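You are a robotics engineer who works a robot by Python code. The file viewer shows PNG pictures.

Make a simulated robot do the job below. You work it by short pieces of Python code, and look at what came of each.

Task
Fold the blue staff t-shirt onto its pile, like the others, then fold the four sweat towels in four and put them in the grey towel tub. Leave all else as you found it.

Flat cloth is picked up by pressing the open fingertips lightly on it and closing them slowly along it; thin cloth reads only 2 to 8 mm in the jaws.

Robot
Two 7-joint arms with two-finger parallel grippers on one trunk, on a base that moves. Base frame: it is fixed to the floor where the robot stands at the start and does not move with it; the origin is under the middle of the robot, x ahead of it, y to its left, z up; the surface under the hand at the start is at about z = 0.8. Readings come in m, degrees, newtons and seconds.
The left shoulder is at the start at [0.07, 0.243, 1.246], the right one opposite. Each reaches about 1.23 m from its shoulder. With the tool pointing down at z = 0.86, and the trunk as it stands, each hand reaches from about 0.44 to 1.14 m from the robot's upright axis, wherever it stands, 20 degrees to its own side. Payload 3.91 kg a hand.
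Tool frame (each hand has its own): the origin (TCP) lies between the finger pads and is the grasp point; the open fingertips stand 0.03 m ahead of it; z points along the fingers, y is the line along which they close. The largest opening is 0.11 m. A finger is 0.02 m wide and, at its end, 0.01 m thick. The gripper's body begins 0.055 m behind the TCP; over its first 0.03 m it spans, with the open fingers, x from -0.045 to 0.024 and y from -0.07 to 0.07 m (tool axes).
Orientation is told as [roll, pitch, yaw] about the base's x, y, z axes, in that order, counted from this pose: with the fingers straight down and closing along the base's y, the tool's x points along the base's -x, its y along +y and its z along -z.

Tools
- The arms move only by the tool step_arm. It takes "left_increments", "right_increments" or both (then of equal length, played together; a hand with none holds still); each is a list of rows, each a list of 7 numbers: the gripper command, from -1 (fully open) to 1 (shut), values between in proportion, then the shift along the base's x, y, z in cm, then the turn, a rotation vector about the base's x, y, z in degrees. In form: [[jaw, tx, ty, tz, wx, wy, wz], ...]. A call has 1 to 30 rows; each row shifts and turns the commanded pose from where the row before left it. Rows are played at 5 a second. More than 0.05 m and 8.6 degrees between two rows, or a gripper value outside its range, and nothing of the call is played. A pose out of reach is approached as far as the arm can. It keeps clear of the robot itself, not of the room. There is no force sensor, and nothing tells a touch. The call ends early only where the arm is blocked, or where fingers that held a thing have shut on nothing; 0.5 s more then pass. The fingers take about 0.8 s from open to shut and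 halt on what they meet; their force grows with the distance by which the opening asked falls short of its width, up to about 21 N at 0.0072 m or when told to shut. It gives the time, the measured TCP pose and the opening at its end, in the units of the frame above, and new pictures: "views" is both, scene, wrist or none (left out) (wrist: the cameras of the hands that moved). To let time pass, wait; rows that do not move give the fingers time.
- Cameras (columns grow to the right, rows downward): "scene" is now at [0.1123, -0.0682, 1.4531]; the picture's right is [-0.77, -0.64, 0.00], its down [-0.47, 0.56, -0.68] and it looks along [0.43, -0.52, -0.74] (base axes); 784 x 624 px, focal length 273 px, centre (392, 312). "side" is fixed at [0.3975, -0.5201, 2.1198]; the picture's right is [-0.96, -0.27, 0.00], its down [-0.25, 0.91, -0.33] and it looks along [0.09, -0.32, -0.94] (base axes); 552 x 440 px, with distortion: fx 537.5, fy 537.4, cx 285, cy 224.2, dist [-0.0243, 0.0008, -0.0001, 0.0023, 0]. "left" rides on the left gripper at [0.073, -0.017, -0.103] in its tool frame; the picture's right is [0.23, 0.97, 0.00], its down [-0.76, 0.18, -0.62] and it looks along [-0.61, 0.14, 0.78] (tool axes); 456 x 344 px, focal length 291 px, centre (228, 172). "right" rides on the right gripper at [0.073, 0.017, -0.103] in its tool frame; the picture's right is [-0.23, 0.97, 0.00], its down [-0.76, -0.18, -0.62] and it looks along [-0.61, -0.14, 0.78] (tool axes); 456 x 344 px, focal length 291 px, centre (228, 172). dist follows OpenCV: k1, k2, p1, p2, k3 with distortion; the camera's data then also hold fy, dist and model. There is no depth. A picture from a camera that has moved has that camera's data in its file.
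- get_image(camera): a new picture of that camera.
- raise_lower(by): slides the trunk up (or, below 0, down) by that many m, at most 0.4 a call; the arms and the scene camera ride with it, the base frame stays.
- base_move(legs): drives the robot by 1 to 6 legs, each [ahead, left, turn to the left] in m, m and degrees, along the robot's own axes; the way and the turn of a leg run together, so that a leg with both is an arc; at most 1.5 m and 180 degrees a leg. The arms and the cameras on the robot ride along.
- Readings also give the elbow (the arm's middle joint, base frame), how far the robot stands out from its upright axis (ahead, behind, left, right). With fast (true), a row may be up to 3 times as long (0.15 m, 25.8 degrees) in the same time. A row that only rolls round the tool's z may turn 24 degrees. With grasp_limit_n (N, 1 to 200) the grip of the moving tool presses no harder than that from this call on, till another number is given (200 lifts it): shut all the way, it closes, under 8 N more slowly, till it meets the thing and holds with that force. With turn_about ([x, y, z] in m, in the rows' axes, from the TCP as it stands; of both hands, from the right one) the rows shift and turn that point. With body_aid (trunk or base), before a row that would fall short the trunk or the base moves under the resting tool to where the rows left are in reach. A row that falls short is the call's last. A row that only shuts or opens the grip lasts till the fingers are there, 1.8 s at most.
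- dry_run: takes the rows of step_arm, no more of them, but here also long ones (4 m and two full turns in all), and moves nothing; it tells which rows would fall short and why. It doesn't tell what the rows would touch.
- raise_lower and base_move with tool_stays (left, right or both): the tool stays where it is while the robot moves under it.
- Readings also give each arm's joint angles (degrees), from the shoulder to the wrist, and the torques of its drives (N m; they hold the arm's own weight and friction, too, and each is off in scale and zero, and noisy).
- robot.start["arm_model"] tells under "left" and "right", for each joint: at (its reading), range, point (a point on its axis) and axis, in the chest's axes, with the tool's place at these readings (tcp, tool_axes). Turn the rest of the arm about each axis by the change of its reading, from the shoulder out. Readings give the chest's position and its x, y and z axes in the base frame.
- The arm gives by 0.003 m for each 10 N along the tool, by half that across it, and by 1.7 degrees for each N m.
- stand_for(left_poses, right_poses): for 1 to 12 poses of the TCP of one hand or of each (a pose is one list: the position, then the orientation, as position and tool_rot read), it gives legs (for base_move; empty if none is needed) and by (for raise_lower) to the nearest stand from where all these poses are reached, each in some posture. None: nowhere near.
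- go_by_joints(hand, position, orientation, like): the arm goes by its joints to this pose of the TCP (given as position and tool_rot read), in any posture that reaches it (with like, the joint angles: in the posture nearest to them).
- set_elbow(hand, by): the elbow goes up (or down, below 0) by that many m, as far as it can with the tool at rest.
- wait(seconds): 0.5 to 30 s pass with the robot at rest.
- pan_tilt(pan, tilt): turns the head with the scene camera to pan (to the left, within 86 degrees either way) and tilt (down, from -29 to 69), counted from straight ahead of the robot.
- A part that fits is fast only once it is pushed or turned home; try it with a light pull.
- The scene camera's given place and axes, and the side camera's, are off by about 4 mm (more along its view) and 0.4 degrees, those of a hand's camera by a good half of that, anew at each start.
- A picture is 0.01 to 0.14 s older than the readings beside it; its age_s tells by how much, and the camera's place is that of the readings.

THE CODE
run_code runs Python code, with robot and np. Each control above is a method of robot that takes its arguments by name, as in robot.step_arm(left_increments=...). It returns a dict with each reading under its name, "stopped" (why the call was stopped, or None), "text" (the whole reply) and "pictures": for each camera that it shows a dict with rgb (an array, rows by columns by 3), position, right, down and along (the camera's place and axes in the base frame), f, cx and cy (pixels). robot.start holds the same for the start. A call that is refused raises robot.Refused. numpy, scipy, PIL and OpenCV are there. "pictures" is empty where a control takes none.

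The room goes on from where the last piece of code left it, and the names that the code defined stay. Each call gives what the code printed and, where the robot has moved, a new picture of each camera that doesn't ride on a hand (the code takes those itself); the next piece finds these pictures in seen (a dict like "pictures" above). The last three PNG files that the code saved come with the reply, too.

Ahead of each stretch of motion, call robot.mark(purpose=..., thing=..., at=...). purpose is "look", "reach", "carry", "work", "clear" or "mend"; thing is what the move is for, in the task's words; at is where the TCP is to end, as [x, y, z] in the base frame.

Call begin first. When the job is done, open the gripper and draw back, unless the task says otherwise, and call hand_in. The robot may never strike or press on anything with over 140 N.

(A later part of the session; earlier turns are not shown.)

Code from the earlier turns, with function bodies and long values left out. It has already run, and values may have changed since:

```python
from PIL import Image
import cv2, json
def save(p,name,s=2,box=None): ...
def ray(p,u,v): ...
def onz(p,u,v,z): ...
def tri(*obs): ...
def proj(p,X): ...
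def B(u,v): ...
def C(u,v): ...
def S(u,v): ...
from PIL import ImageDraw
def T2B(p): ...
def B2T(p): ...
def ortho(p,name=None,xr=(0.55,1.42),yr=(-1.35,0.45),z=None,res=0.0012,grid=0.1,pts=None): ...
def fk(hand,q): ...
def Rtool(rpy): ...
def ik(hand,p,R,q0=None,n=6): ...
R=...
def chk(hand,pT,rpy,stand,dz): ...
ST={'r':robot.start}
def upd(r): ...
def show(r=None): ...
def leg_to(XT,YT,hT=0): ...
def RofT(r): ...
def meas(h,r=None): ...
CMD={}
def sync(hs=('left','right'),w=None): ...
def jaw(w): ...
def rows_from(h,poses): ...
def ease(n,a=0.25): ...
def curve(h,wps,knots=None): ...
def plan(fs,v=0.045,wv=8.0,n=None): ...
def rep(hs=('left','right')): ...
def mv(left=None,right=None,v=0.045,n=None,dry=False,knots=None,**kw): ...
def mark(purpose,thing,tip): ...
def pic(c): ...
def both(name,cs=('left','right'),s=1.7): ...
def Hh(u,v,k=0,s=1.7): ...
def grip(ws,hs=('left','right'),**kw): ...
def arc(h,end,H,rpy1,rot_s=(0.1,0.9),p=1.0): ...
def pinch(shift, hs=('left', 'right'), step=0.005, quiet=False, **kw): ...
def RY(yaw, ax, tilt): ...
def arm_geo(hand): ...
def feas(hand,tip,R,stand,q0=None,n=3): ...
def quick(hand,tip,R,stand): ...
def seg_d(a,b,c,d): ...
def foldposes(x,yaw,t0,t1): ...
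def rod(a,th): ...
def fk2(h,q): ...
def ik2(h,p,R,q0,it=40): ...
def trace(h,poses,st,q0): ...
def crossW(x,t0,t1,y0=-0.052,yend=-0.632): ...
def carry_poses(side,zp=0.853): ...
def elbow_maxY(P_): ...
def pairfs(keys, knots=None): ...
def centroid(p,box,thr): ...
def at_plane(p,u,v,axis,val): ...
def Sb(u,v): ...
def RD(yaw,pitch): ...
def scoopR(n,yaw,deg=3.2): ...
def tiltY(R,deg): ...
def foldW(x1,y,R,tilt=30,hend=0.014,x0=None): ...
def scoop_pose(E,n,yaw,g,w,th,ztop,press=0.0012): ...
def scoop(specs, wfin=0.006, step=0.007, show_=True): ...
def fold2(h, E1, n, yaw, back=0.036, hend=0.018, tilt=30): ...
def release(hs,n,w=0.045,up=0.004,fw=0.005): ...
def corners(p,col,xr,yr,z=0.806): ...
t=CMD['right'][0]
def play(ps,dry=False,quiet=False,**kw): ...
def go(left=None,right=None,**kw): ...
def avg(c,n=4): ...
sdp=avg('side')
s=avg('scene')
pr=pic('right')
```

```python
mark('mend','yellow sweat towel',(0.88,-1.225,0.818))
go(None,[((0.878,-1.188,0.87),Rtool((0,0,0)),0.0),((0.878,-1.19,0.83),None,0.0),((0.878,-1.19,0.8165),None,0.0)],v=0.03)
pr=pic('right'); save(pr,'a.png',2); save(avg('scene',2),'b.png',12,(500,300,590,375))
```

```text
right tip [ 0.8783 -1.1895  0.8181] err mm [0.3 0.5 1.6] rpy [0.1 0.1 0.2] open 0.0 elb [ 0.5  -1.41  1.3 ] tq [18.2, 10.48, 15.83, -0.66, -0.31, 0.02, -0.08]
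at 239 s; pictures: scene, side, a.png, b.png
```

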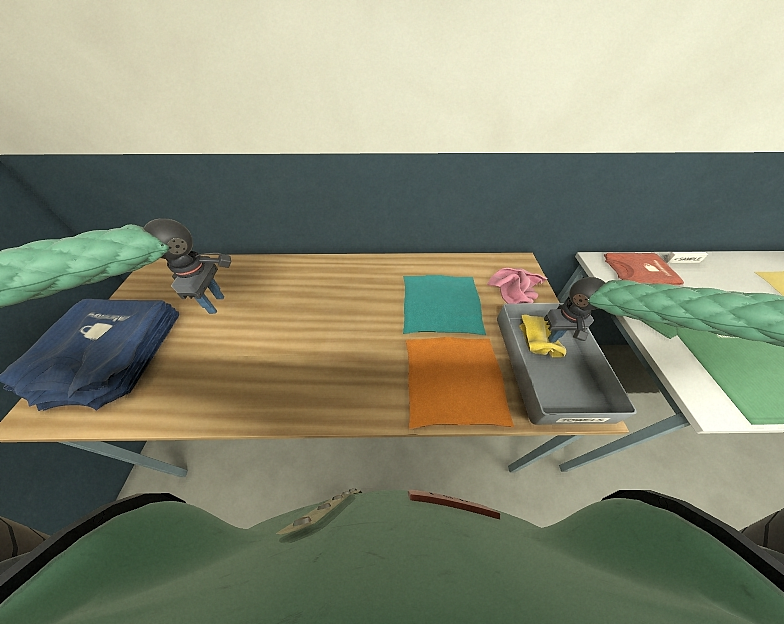

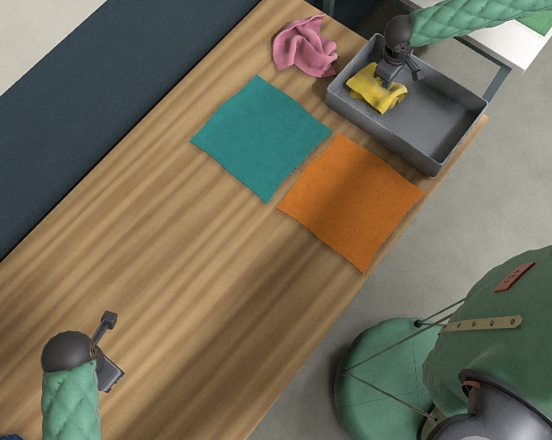

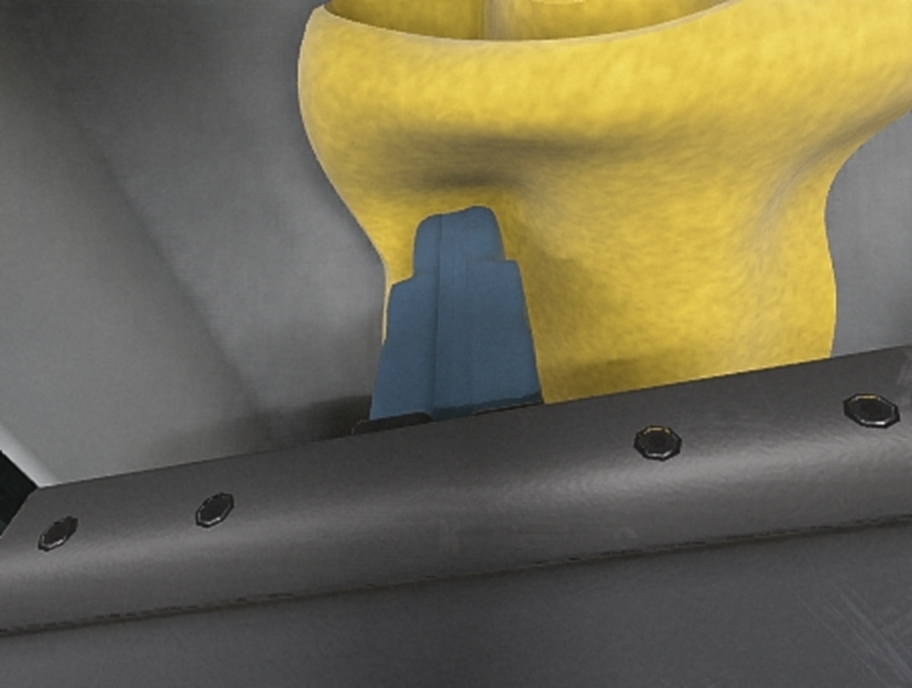

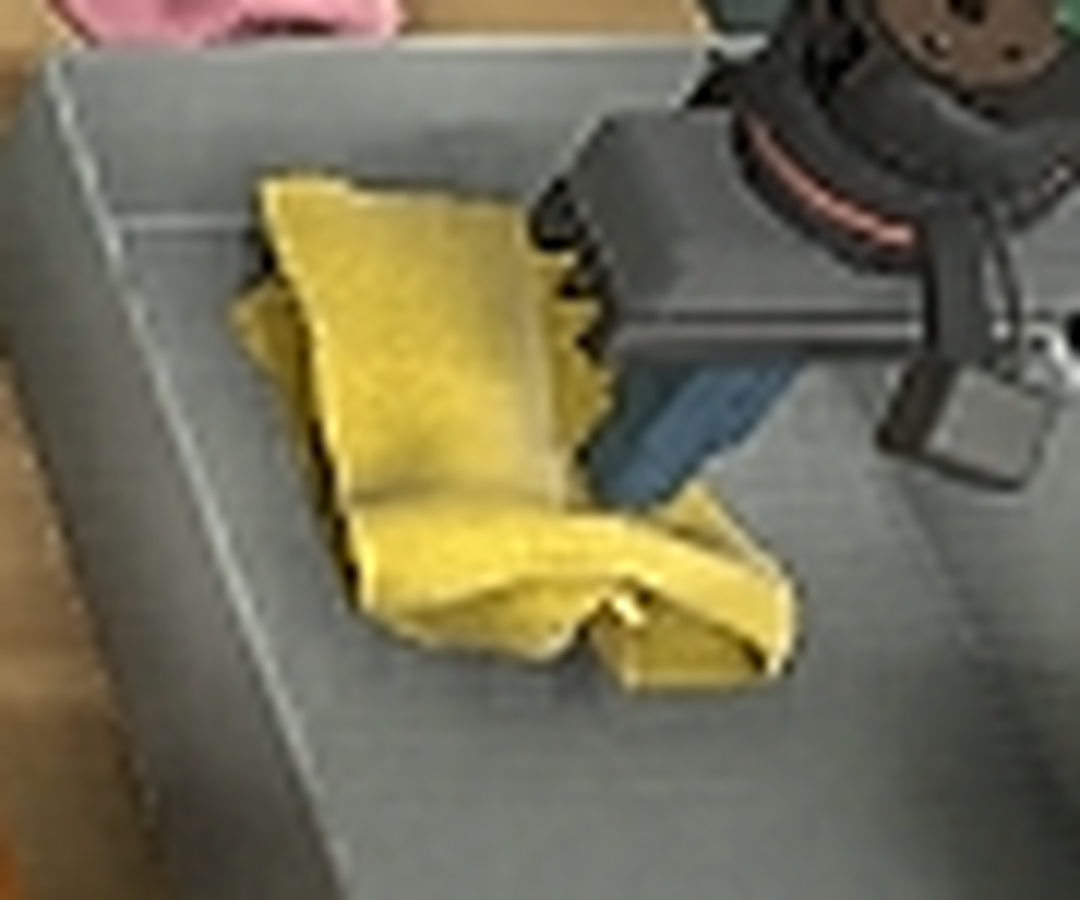

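```python
go(None,[((0.876,-1.226,0.8167),None,None)],v=0.01)
save(avg('scene',2),'a.png',12,(500,300,590,375))
mark('clear','yellow sweat towel',(0.87,-1.18,0.96))
go(None,[((0.876,-1.226,0.87),None,None),((0.86,-1.17,0.96),RY(15,'x',0),0.036)],v=0.035)
save(avg('scene',2),'b.png',12,(500,300,590,375)); save(avg('side',2),'c.png',10,(320,40,440,140))
```

```text
right tip [ 0.8764 -1.2262  0.8166] err mm [ 0.4 -0.2 -0.1] rpy [0.1 0.1 0.1] open 0.0 elb [ 0.49 -1.42  1.3 ] tq [22.04, 13.06, 18.95, 0.09, -0.08, -0.43, 0.05]
right tip [ 0.8602 -1.1696  0.9602] err mm [0.2 0.4 0.2] rpy [-0.1  0.1 15.2] open 0.0357 elb [ 0.45 -1.43  1.34] tq [18.85, 6.49, 20.49, 0.14, 0.02, -0.25, 0.02]
at 242 s; pictures: scene, side, a.png, b.png, c.png
```

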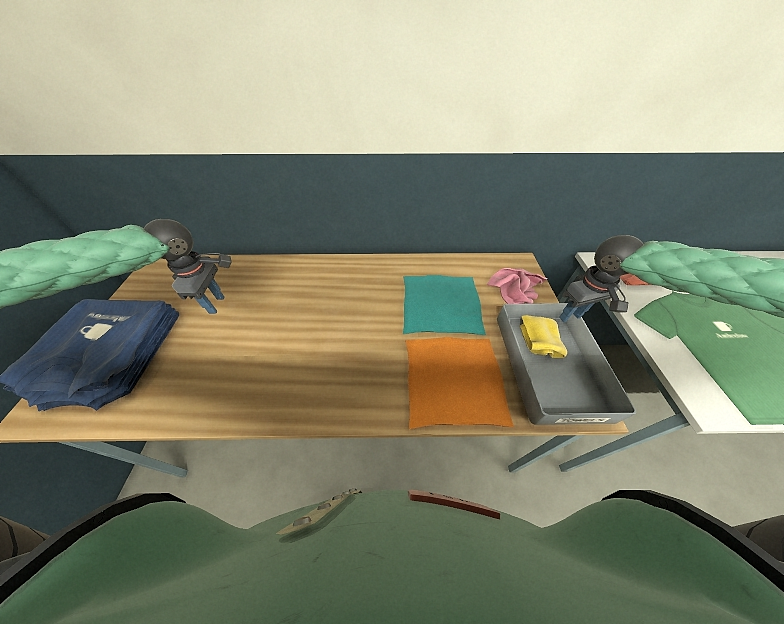

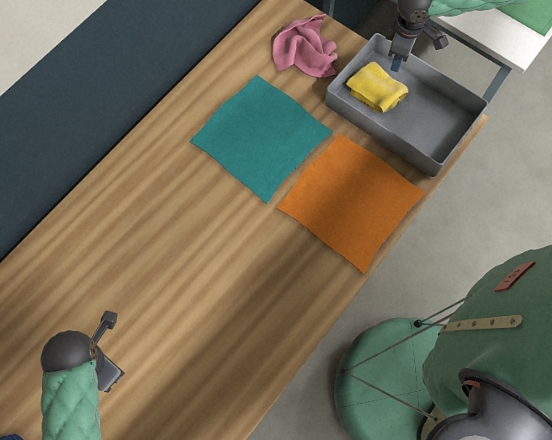

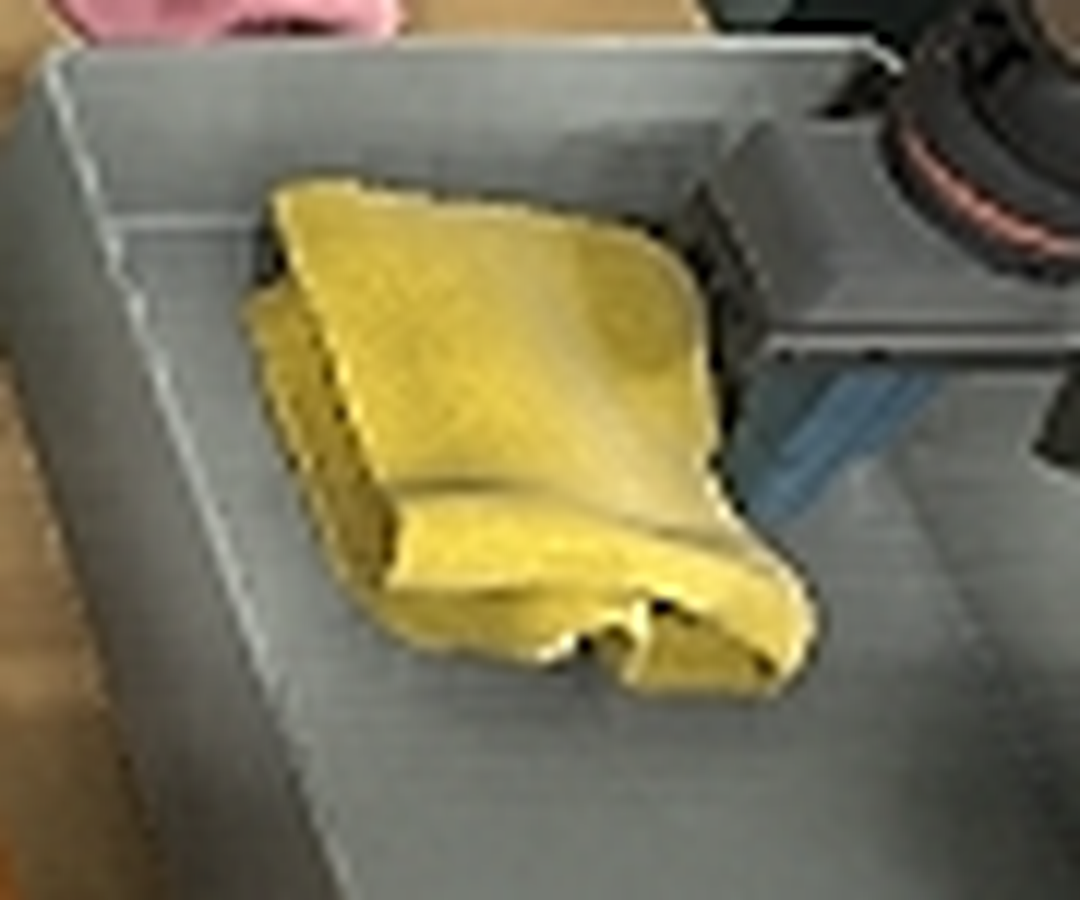

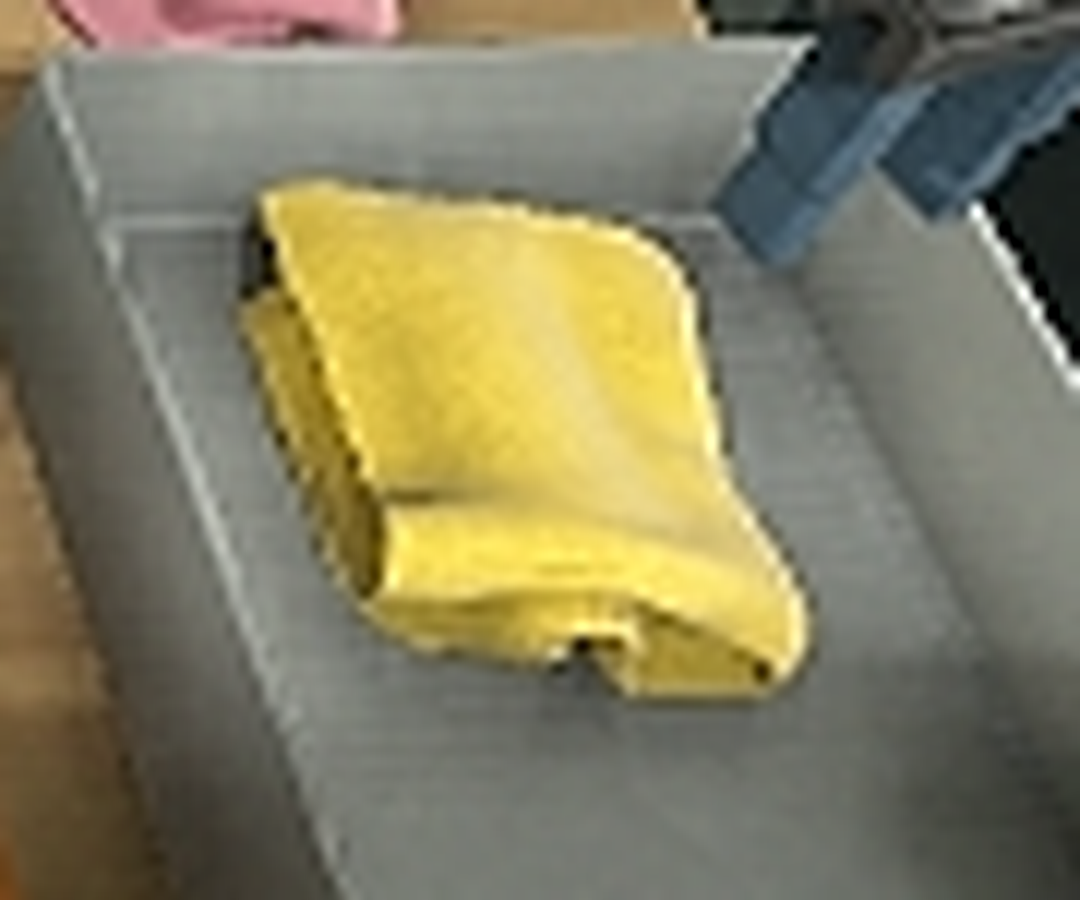

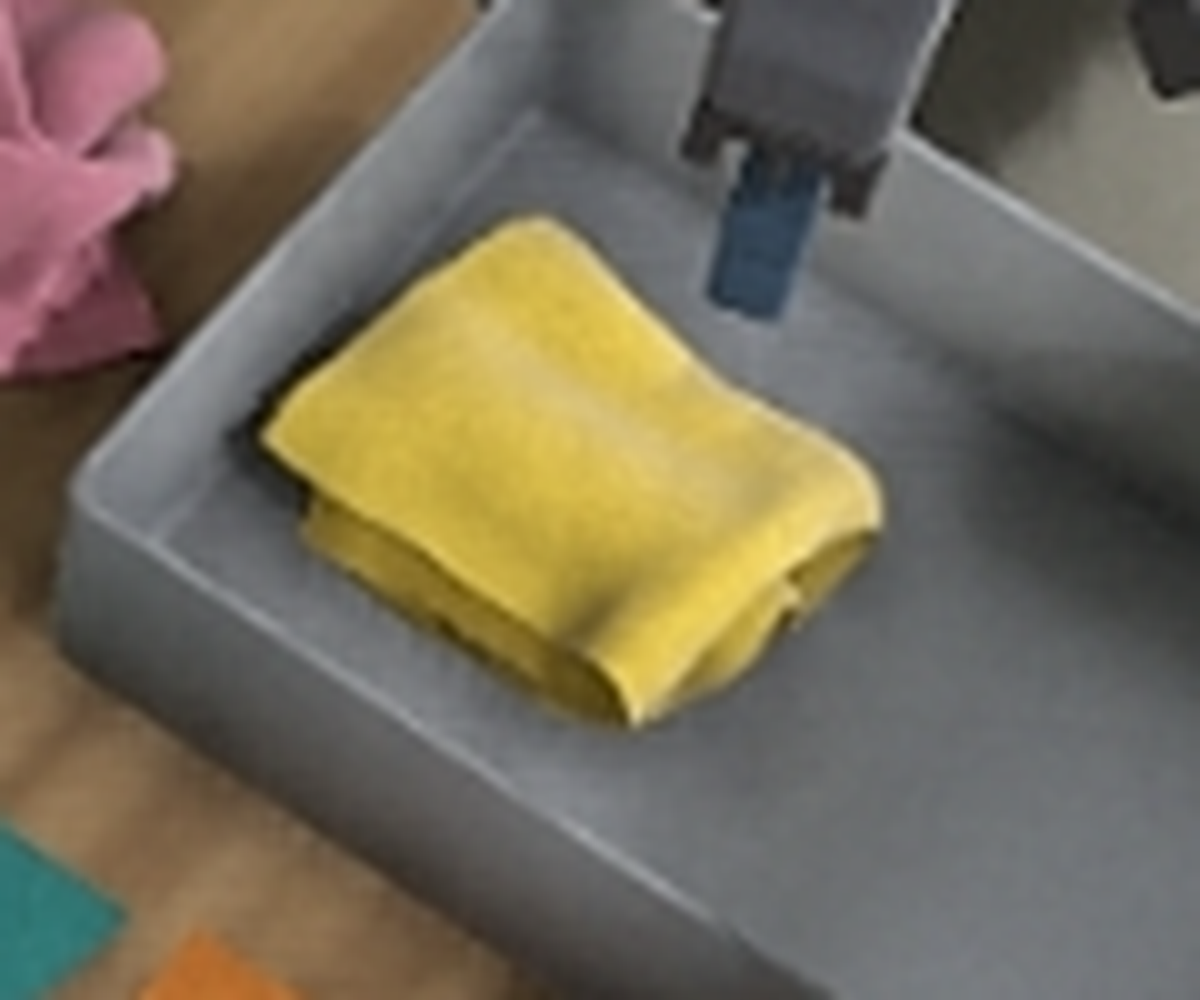

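```python
ps=pic('side'); pc=pic('scene'); pr=pic('right')
save(ps,'side.png',2); save(pc,'scene.png',1.5); save(pr,'right.png',2)
```

```text
at 242 s; pictures: side.png, scene.png, right.png
```

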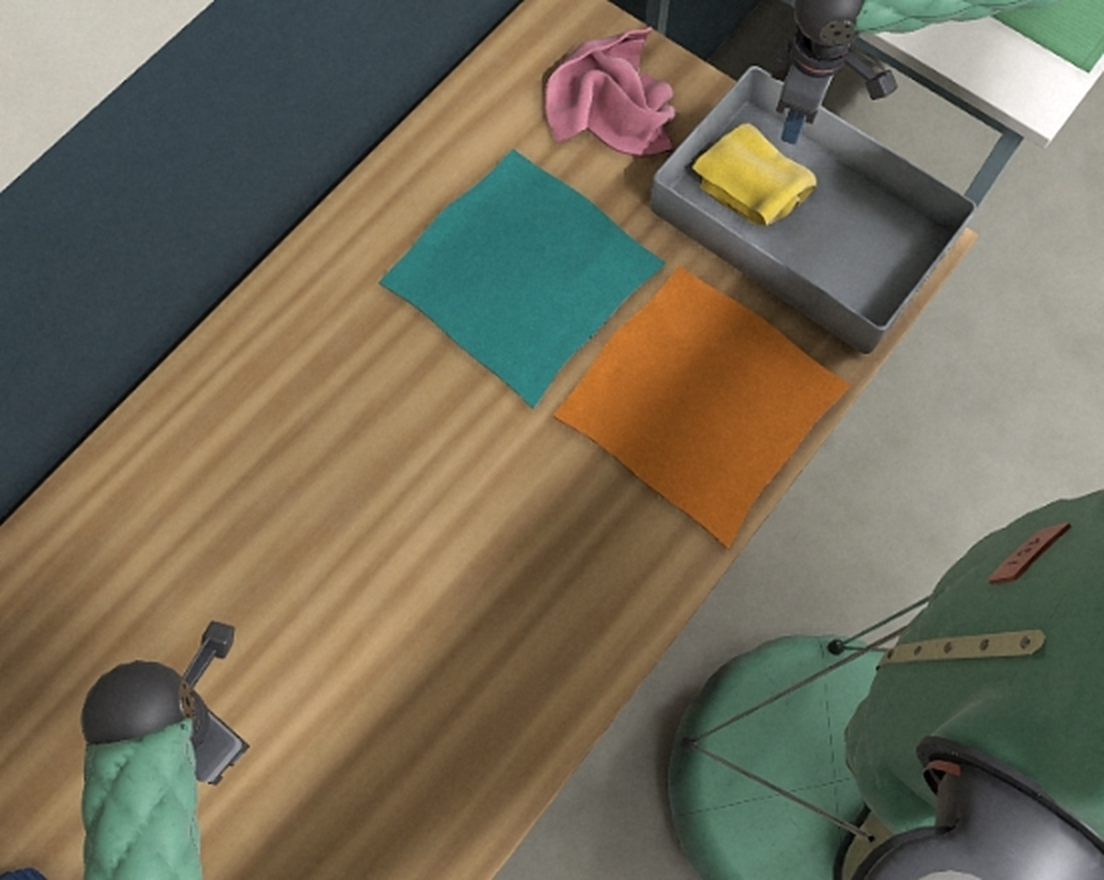

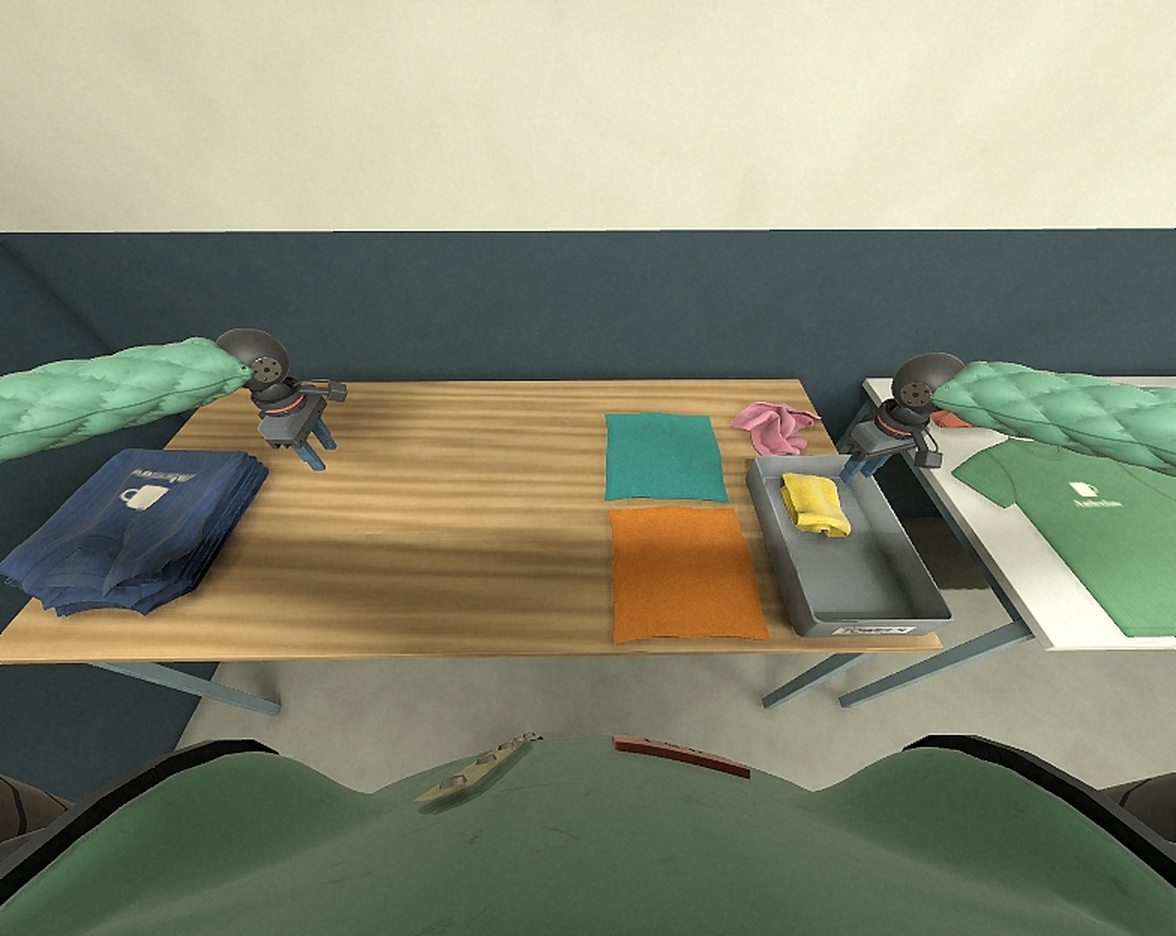

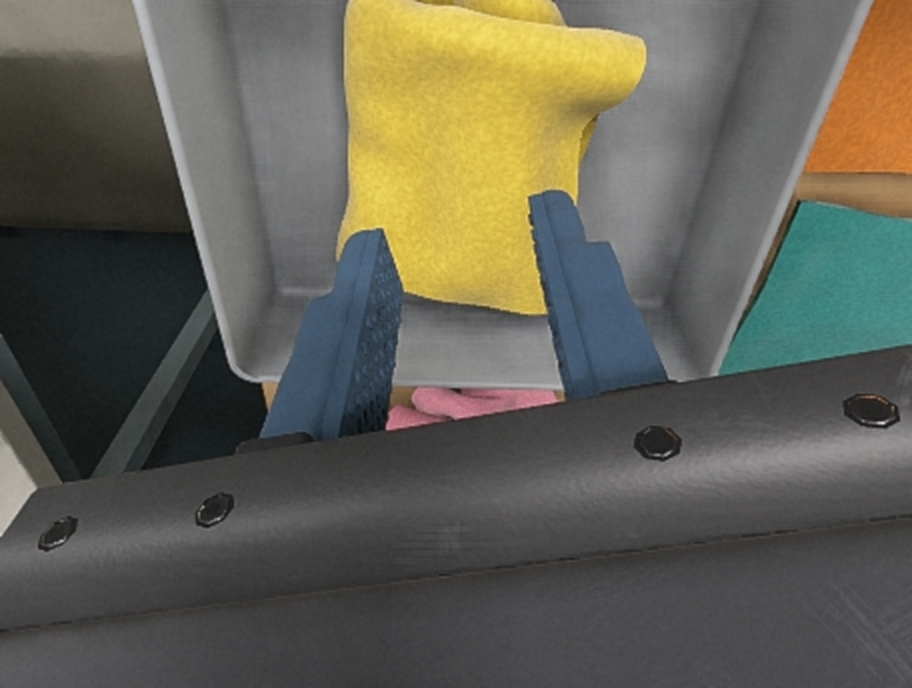

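```python
ps=avg('side',6); pc=avg('scene',6); pr=avg('right',4)
a=Image.fromarray(ps['rgb']).crop((325,45,425,125)).resize((700,560),Image.LANCZOS)
b=Image.fromarray(pc['rgb']).crop((505,300,590,368)).resize((700,560),Image.LANCZOS)
Image.fromarray(np.hstack([np.array(a),np.array(b)])).save('z.png')
o1=ortho(pr,'o1.png',xr=(0.76,1.0),yr=(-1.30,-1.02),z=0.818,res=0.0004,grid=0.02)
o2=ortho(ps,'o2.png',xr=(0.76,1.0),yr=(-1.30,-1.02),z=0.818,res=0.0004,grid=0.02)
rep()
print(B2T(np.array(pr['position'])),B2T(np.array(ps['position'])),B2T(np.array(pc['position'])))
```

```text
left tip [ 0.9    -0.1739  0.9804] err mm [ 0.  -3.9  0.4] rpy [ 0.2 -0.1 90. ] open 0.0423 elb [0.49 0.09 1.33] tq [29.31, 6.46, 19.71, 1.49, -0.22, 0.01, 0.36]
right tip [ 0.8602 -1.1696  0.9602] err mm [0.2 0.4 0.2] rpy [-0.1  0.1 15.2] open 0.0357 elb [ 0.45 -1.43  1.34] tq [18.85, 6.49, 20.49, 0.14, 0.02, -0.25, 0.02]
[ 0.78436259 -1.17181839  1.0932    ] [ 0.56713356 -0.32690945  2.1198    ] [ 0.38857195 -0.6632111   1.5676    ]
at 242 s; pictures: z.png, o1.png, o2.png
```

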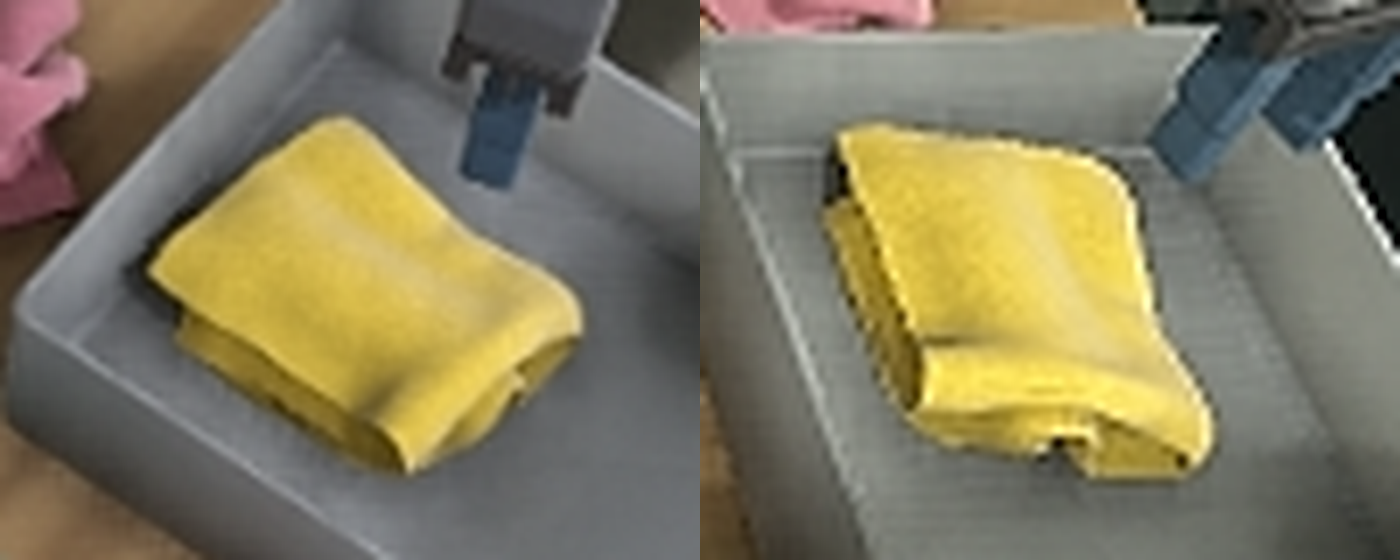

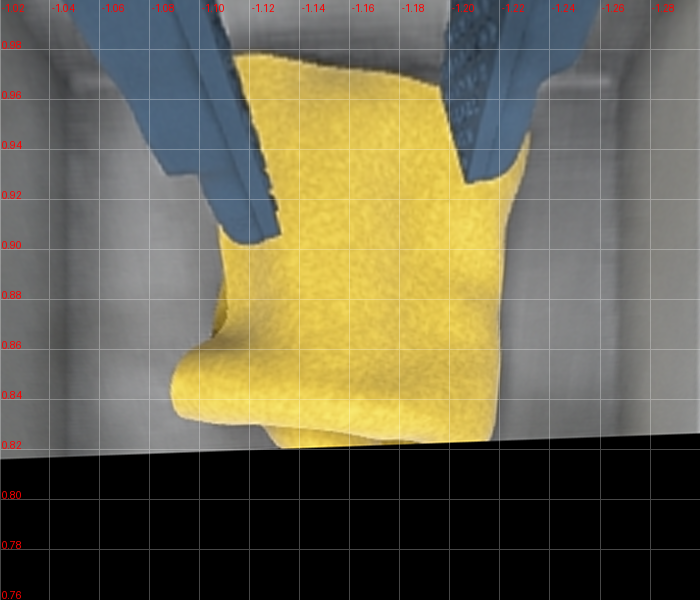

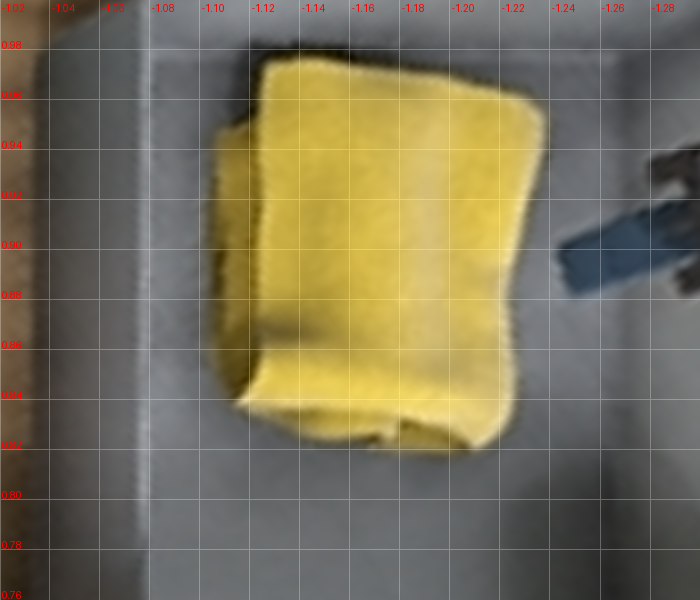

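```python
def fpose(X,Yi,z,w,th,yaw=0):
    t,R=scoop_pose((X,Yi),(0,1),yaw,0.0,w,th,z,press=0); return (t,R,w)
X=0.885
mark('mend','yellow sweat towel',(X,-1.2,0.817))
go(right=[fpose(X,-1.203,0.885,0.032,1),fpose(X,-1.205,0.850,0.032,2)],v=0.04,quiet=True)
err=meas('right')[0]-CMD['right'][0]; print(err*1000)
pr0=pic('right')
f=lambda *a:(lambda p:(p[0]-err,p[1],p[2]))(fpose(*a))
play({'right':[f(X,-1.203,0.840,0.032,3),f(X,-1.195,0.829,0.036,4),f(X,-1.188,0.821,0.040,5.5),f(X,-1.186,0.8168,0.040,6)]},quiet=True)
print('give',(meas('right')[0]-CMD['right'][0]-err)*1000)
pr1=pic('right')
save(np.hstack([pr0['rgb'],pr1['rgb']]),'r.png',1.6)
rep(('right',))
```

```text
[-0.1298228  -0.55122898 -1.0231502 ]
give [0.26698788 0.11679718 2.04989381]
right tip [ 0.8853 -1.2058  0.8168] err mm [ 0.1 -0.4  1. ] rpy [ 5.9  0.3 -0. ] open 0.0394 elb [ 0.49 -1.41  1.3 ] tq [19.4, 9.55, 17.72, 0.13, 0.48, 0.17, -0.11]
at 244 s; pictures: scene, side, r.png
```

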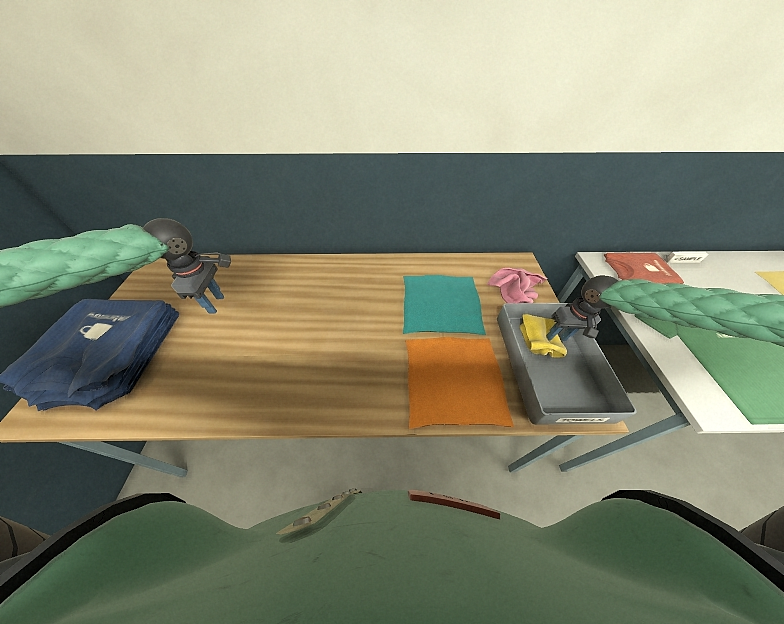

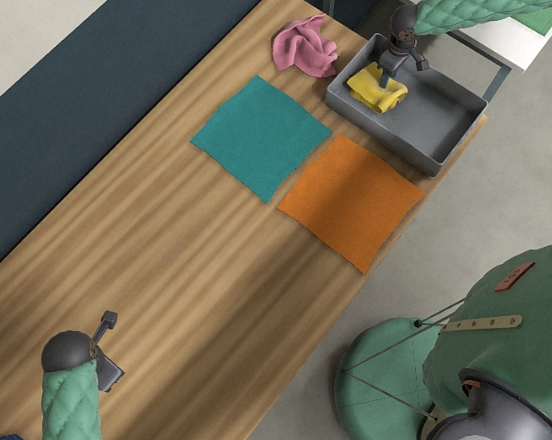

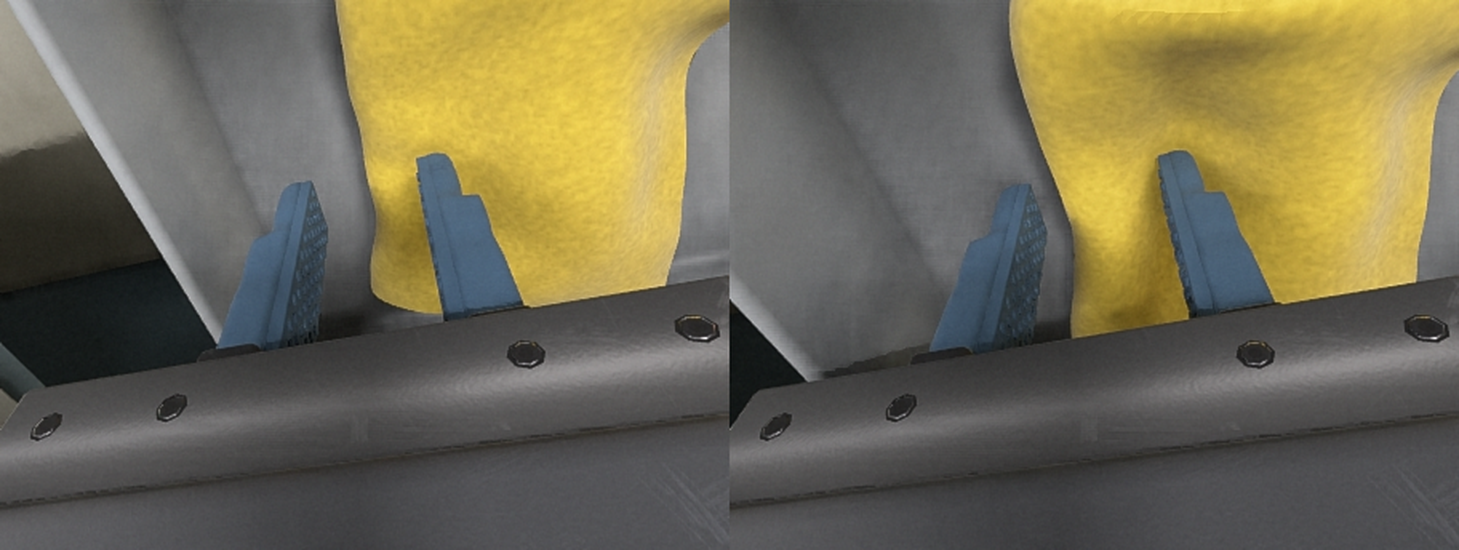

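```python
rep(('right',))
play({'right':[f(X,-1.186,0.8178,w,th) for w,th in((0.033,7),(0.026,8),(0.019,8),(0.013,8))]},quiet=True)
t,R,_=CMD['right']; play({'right':[(t,R,0.0)]})
op=ST['r']['right_opening'] if 'right_opening' in ST['r'] else None
print(op,[k for k in ST['r'] if 'right' in k])
```

```text
right tip [ 0.8853 -1.2058  0.8168] err mm [ 0.1 -0.4  1. ] rpy [ 5.9  0.3 -0. ] open 0.0394 elb [ 0.49 -1.41  1.3 ] tq [19.4, 9.55, 17.72, 0.13, 0.48, 0.17, -0.11]
STOPPED stopped in row 4 (right hand): the held thing left the tool; the commanded pose is now the measured one clock: 245.9
left_position: [0.7632, -0.507, 1.0107]
left_tool_rot: [0.2, -0.1, 67.3]
left_opening: 0.0423
left_joint angles: [77.4, 76.1, -93.3, 112.5, 80.9, -76.8, 127.9]
left_joint torques: [28.84, 5.26, 19.39, -0.83, -0.17, 0.01, 0.14]
left_elbow: [0.486, -0.1, 1.325]
right_position: [0.3553, -1.446, 0.8494]
right_tool_rot: [8.0, 0.2, -22.7]
right_opening: 0.0136
right_joint angles: [72.9, 73.4, -105.2, 101.0, 85.9, -56.1, 26.9]
right_joint torques: [19.72, 12.12, 18.81, 0.25, 0.39, 0.13, -0.21]
right_elbow: [-0.091, -1.495, 1.298]
right joints allow a turn about the tool's z of: [140.0, -200.0]
trunk travel left (down, up): [-0.808, 0.132]
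robot x, y, heading: [-0.0244, -0.7059, -23.1]
stands out: [0.71, 0.27, 0.84, 0.84]
chest position: [-0.0157, -0.7112, 1.3621]
chest axes: [[0.9201, -0.3917, -0.0068], [0.3917, 0.9201, 0.0001], [0.0062, -0.0028, 1.0]]
head pan, tilt: [-0.1, 50.1]
stopped in row 4 (right hand): the held thing left the tool; the commanded pose is now the measured one
SHORT clock: 245.9
left_position: [0.7632, -0.507, 1.0107]
left_tool_rot: [0.2, -0.1, 67.3]
left_opening: 0.0423
left_joint angles: [77.4, 76.1, -93.3, 112.5, 80.9, -76.8, 127.9]
left_joint torques: [28.84, 5.26, 19.39, -0.83, -0.17, 0.01, 0.14]
left_elbow: [0.486, -0.1, 1.325]
right_position: [0.3553, -1.446, 0.8494]
right_tool_rot: [8.0, 0.2, -22.7]
right_opening: 0.0136
right_joint angles: [72.9, 73.4, -105.2, 101.0, 85.9, -56.1, 26.9]
right_joint torques: [19.72, 12.12, 18.81, 0.25, 0.39, 0.13, -0
right tip [ 0.8847 -1.1935  0.8197] err mm [-0.5 -1.6  1.8] rpy [ 8.   0.2 -0. ] open 0.0136 elb [ 0.49 -1.41  1.3 ] tq [19.72, 12.12, 18.81, 0.25, 0.39, 0.13, -0.21]
Traceback (most recent call last):
  File "code77", line 2, in <module>
    play({'right':[f(X,-1.186,0.8178,w,th) for w,th in((0.033,7),(0.026,8),(0.019,8),(0.013,8))]},quiet=True)
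    ~~~~^^^^^^^^^^^^^^^^^^^^^^^^^^^^^^^^^^^^^^^^^^^^^^^^^^^^^^^^^^^^^^^^^^^^^^^^^^^^^^^^^^^^^^^^^^^^^^^^^^^^^
  File "code67", line 11, in play
    print('SHORT',r['text'][:500]); rep(ps.keys()); sync(tuple(ps.keys())); raise RuntimeError('move fell short')
                                                                            ^^^^^^^^^^^^^^^^^^^^^^^^^^^^^^^^^^^^^
RuntimeError: move fell short
at 246 s; pictures: scene, side
```

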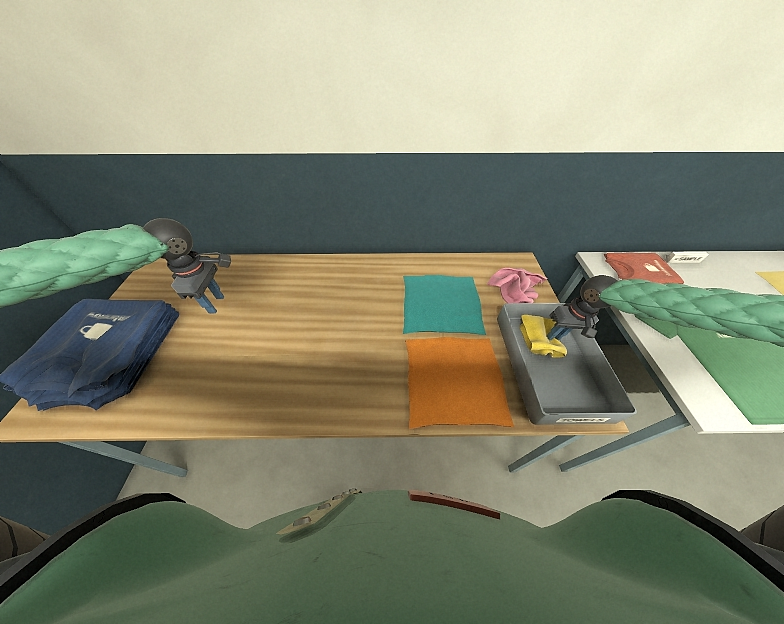

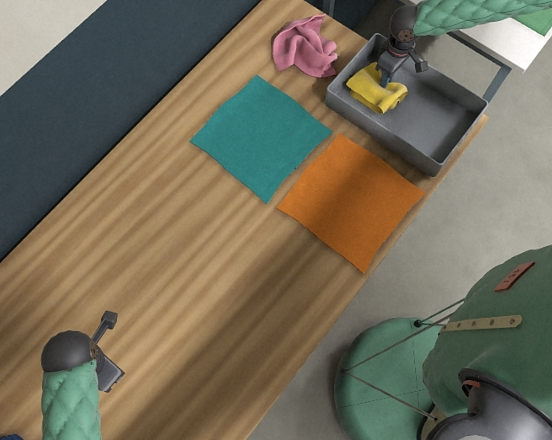

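```python
pr=pic('right'); save(pr,'r.png',2); print(CMD['right'])
pc=avg('scene',4); ps=avg('side',4)
a=Image.fromarray(ps['rgb']).crop((325,45,425,125)).resize((700,560),Image.LANCZOS)
b=Image.fromarray(pc['rgb']).crop((505,300,590,368)).resize((700,560),Image.LANCZOS)
Image.fromarray(np.hstack([np.array(a),np.array(b)])).save('z.png')
```

```text
[array([ 0.88465305, -1.19347493,  0.81969214]), array([[-9.99993527e-01,  1.34997640e-03, -3.33522789e-03],
       [ 8.72659199e-04,  9.90267268e-01,  1.39176064e-01],
       [ 3.49065142e-03,  1.39172253e-01, -9.90262036e-01]]), 0.013]
at 246 s; pictures: r.png, z.png
```

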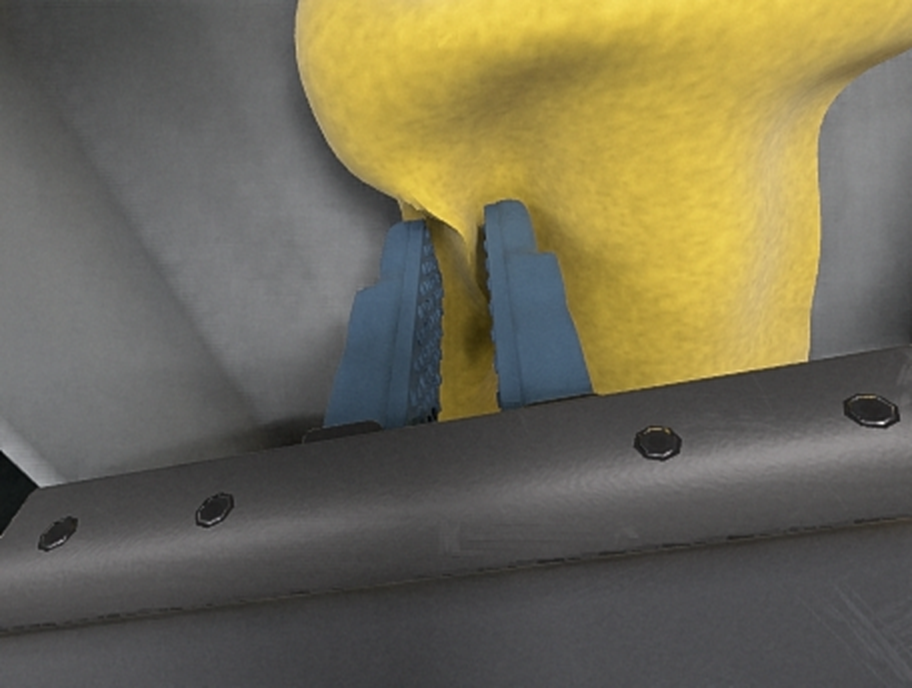

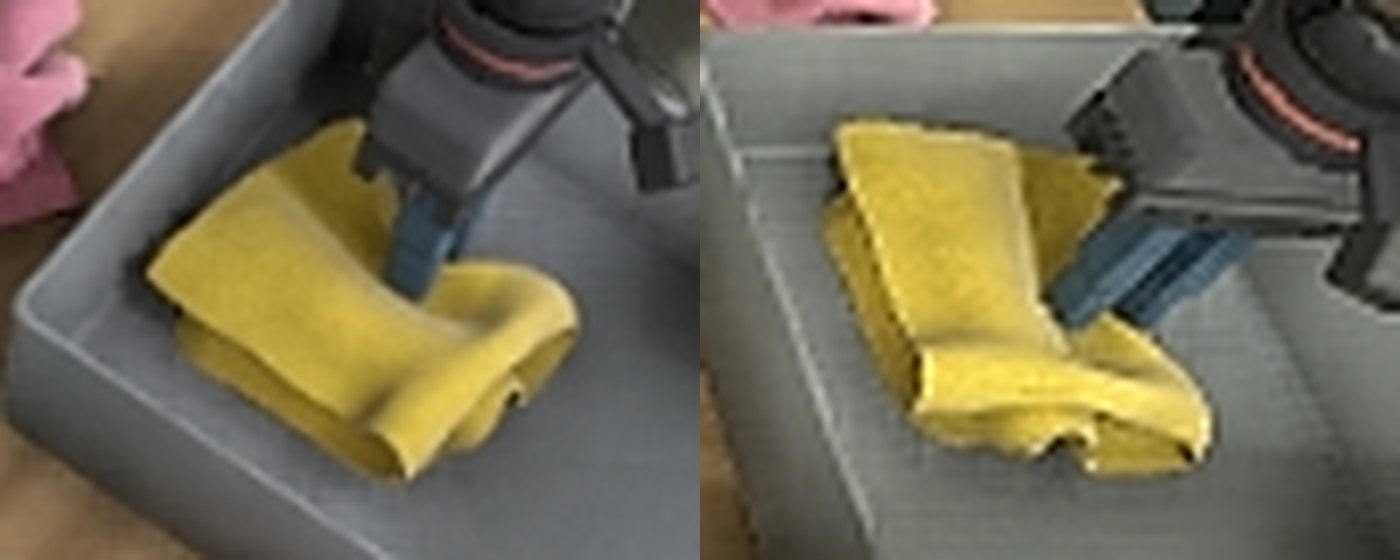

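```python
for nm,p in(('a',pr0),('b',pr1),('c',pr)):
    print(nm,B2T(np.array(p['position'])).round(4))
def rimline(p):
    g=np.asarray(p['rgb']).astype(float).mean(2)
    return g
im=np.hstack([np.asarray(p['rgb'])[:, :230] for p in (pr0,pr1,pr)])
save(im,'r.png',2.2)
for z in (0.88,0.885,0.89):
    pass
o=[ortho(p,None,xr=(0.80,1.0),yr=(-1.30,-1.18),z=0.885,res=0.0004) for p in (pr0,pr1,pr)]
I=Image.fromarray(np.hstack(o)); D=ImageDraw.Draw(I)
for k in range(3):
    for y in (-1.20,-1.22,-1.24,-1.26,-1.28):
        c=k*o[0].shape[1]+(-1.18-y)/0.0004; D.line([(c,0),(c,I.height)],fill=(255,0,0)); D.text((c+2,2),'%.2f'%y,fill=(255,0,0))
I.resize((int(I.width*1.5),int(I.height*1.5))).save('o1.png')
```

```text
a [ 0.8112 -1.2088  0.9822]
b [ 0.8119 -1.2024  0.9512]
c [ 0.811  -1.1949  0.954 ]
at 246 s; pictures: r.png, o1.png
```

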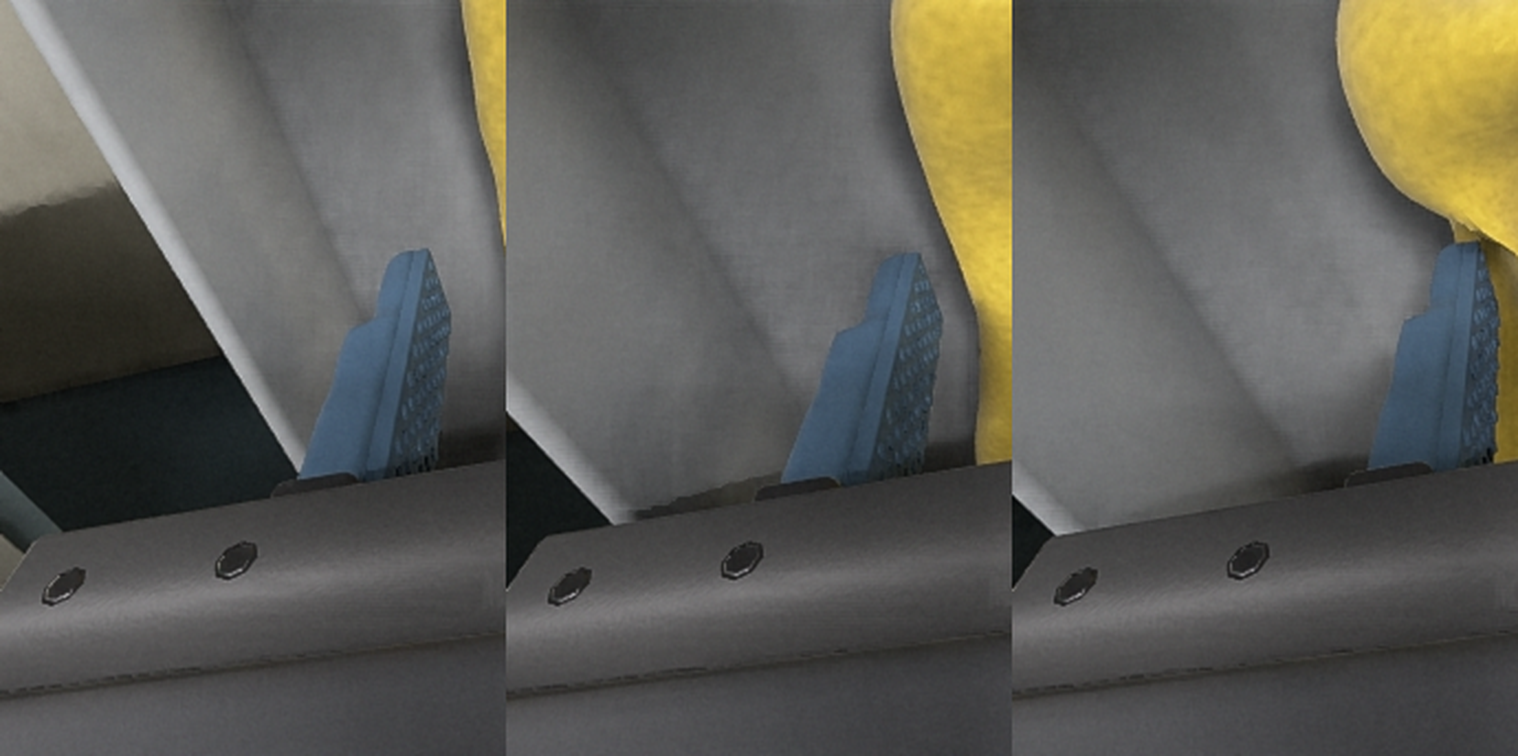

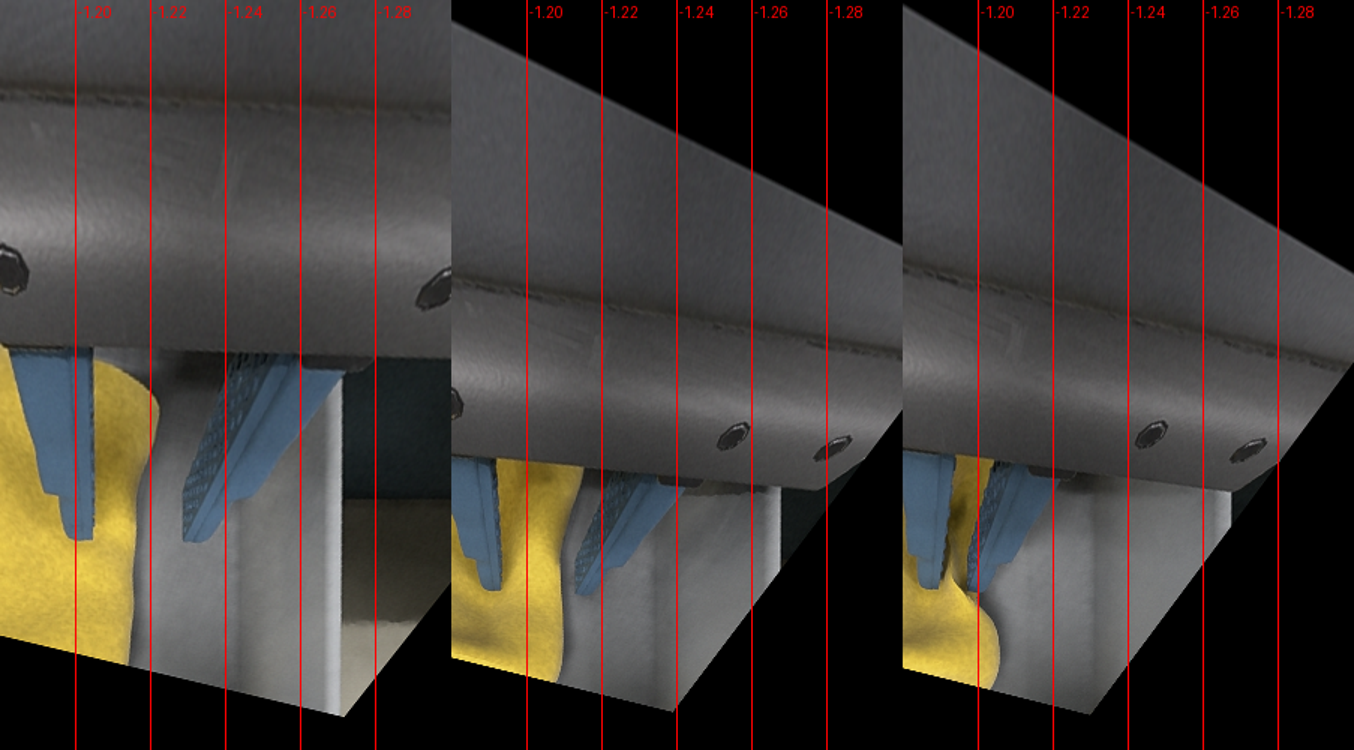

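```python
mark('mend','yellow sweat towel',(X,-1.195,0.817))
play({'right':[f(X,-1.186,z,w,th) for z,w,th in((0.8195,0.024,7),(0.819,0.035,7),(0.8185,0.046,8),(0.818,0.046,11.5))]})
pr1=pic('right'); save(pr1,'r.png',2)
t,R=meas('right'); print('inner',t+R[:,1]*0.023,'outer',t-R[:,1]*0.023)
```

```text
right tip [ 0.8858 -1.2072  0.8149] err mm [0.6 0.8 0.4] rpy [11.3  0.   0. ] open 0.0467 elb [ 0.48 -1.42  1.3 ] tq [20.25, 16.55, 18.42, -0.51, -0.59, -0.2, -0.13]
inner [ 0.8857364  -1.18461717  0.81938832] outer [ 0.88577576 -1.22972543  0.8103748 ]
at 247 s; pictures: scene, side, r.png
```

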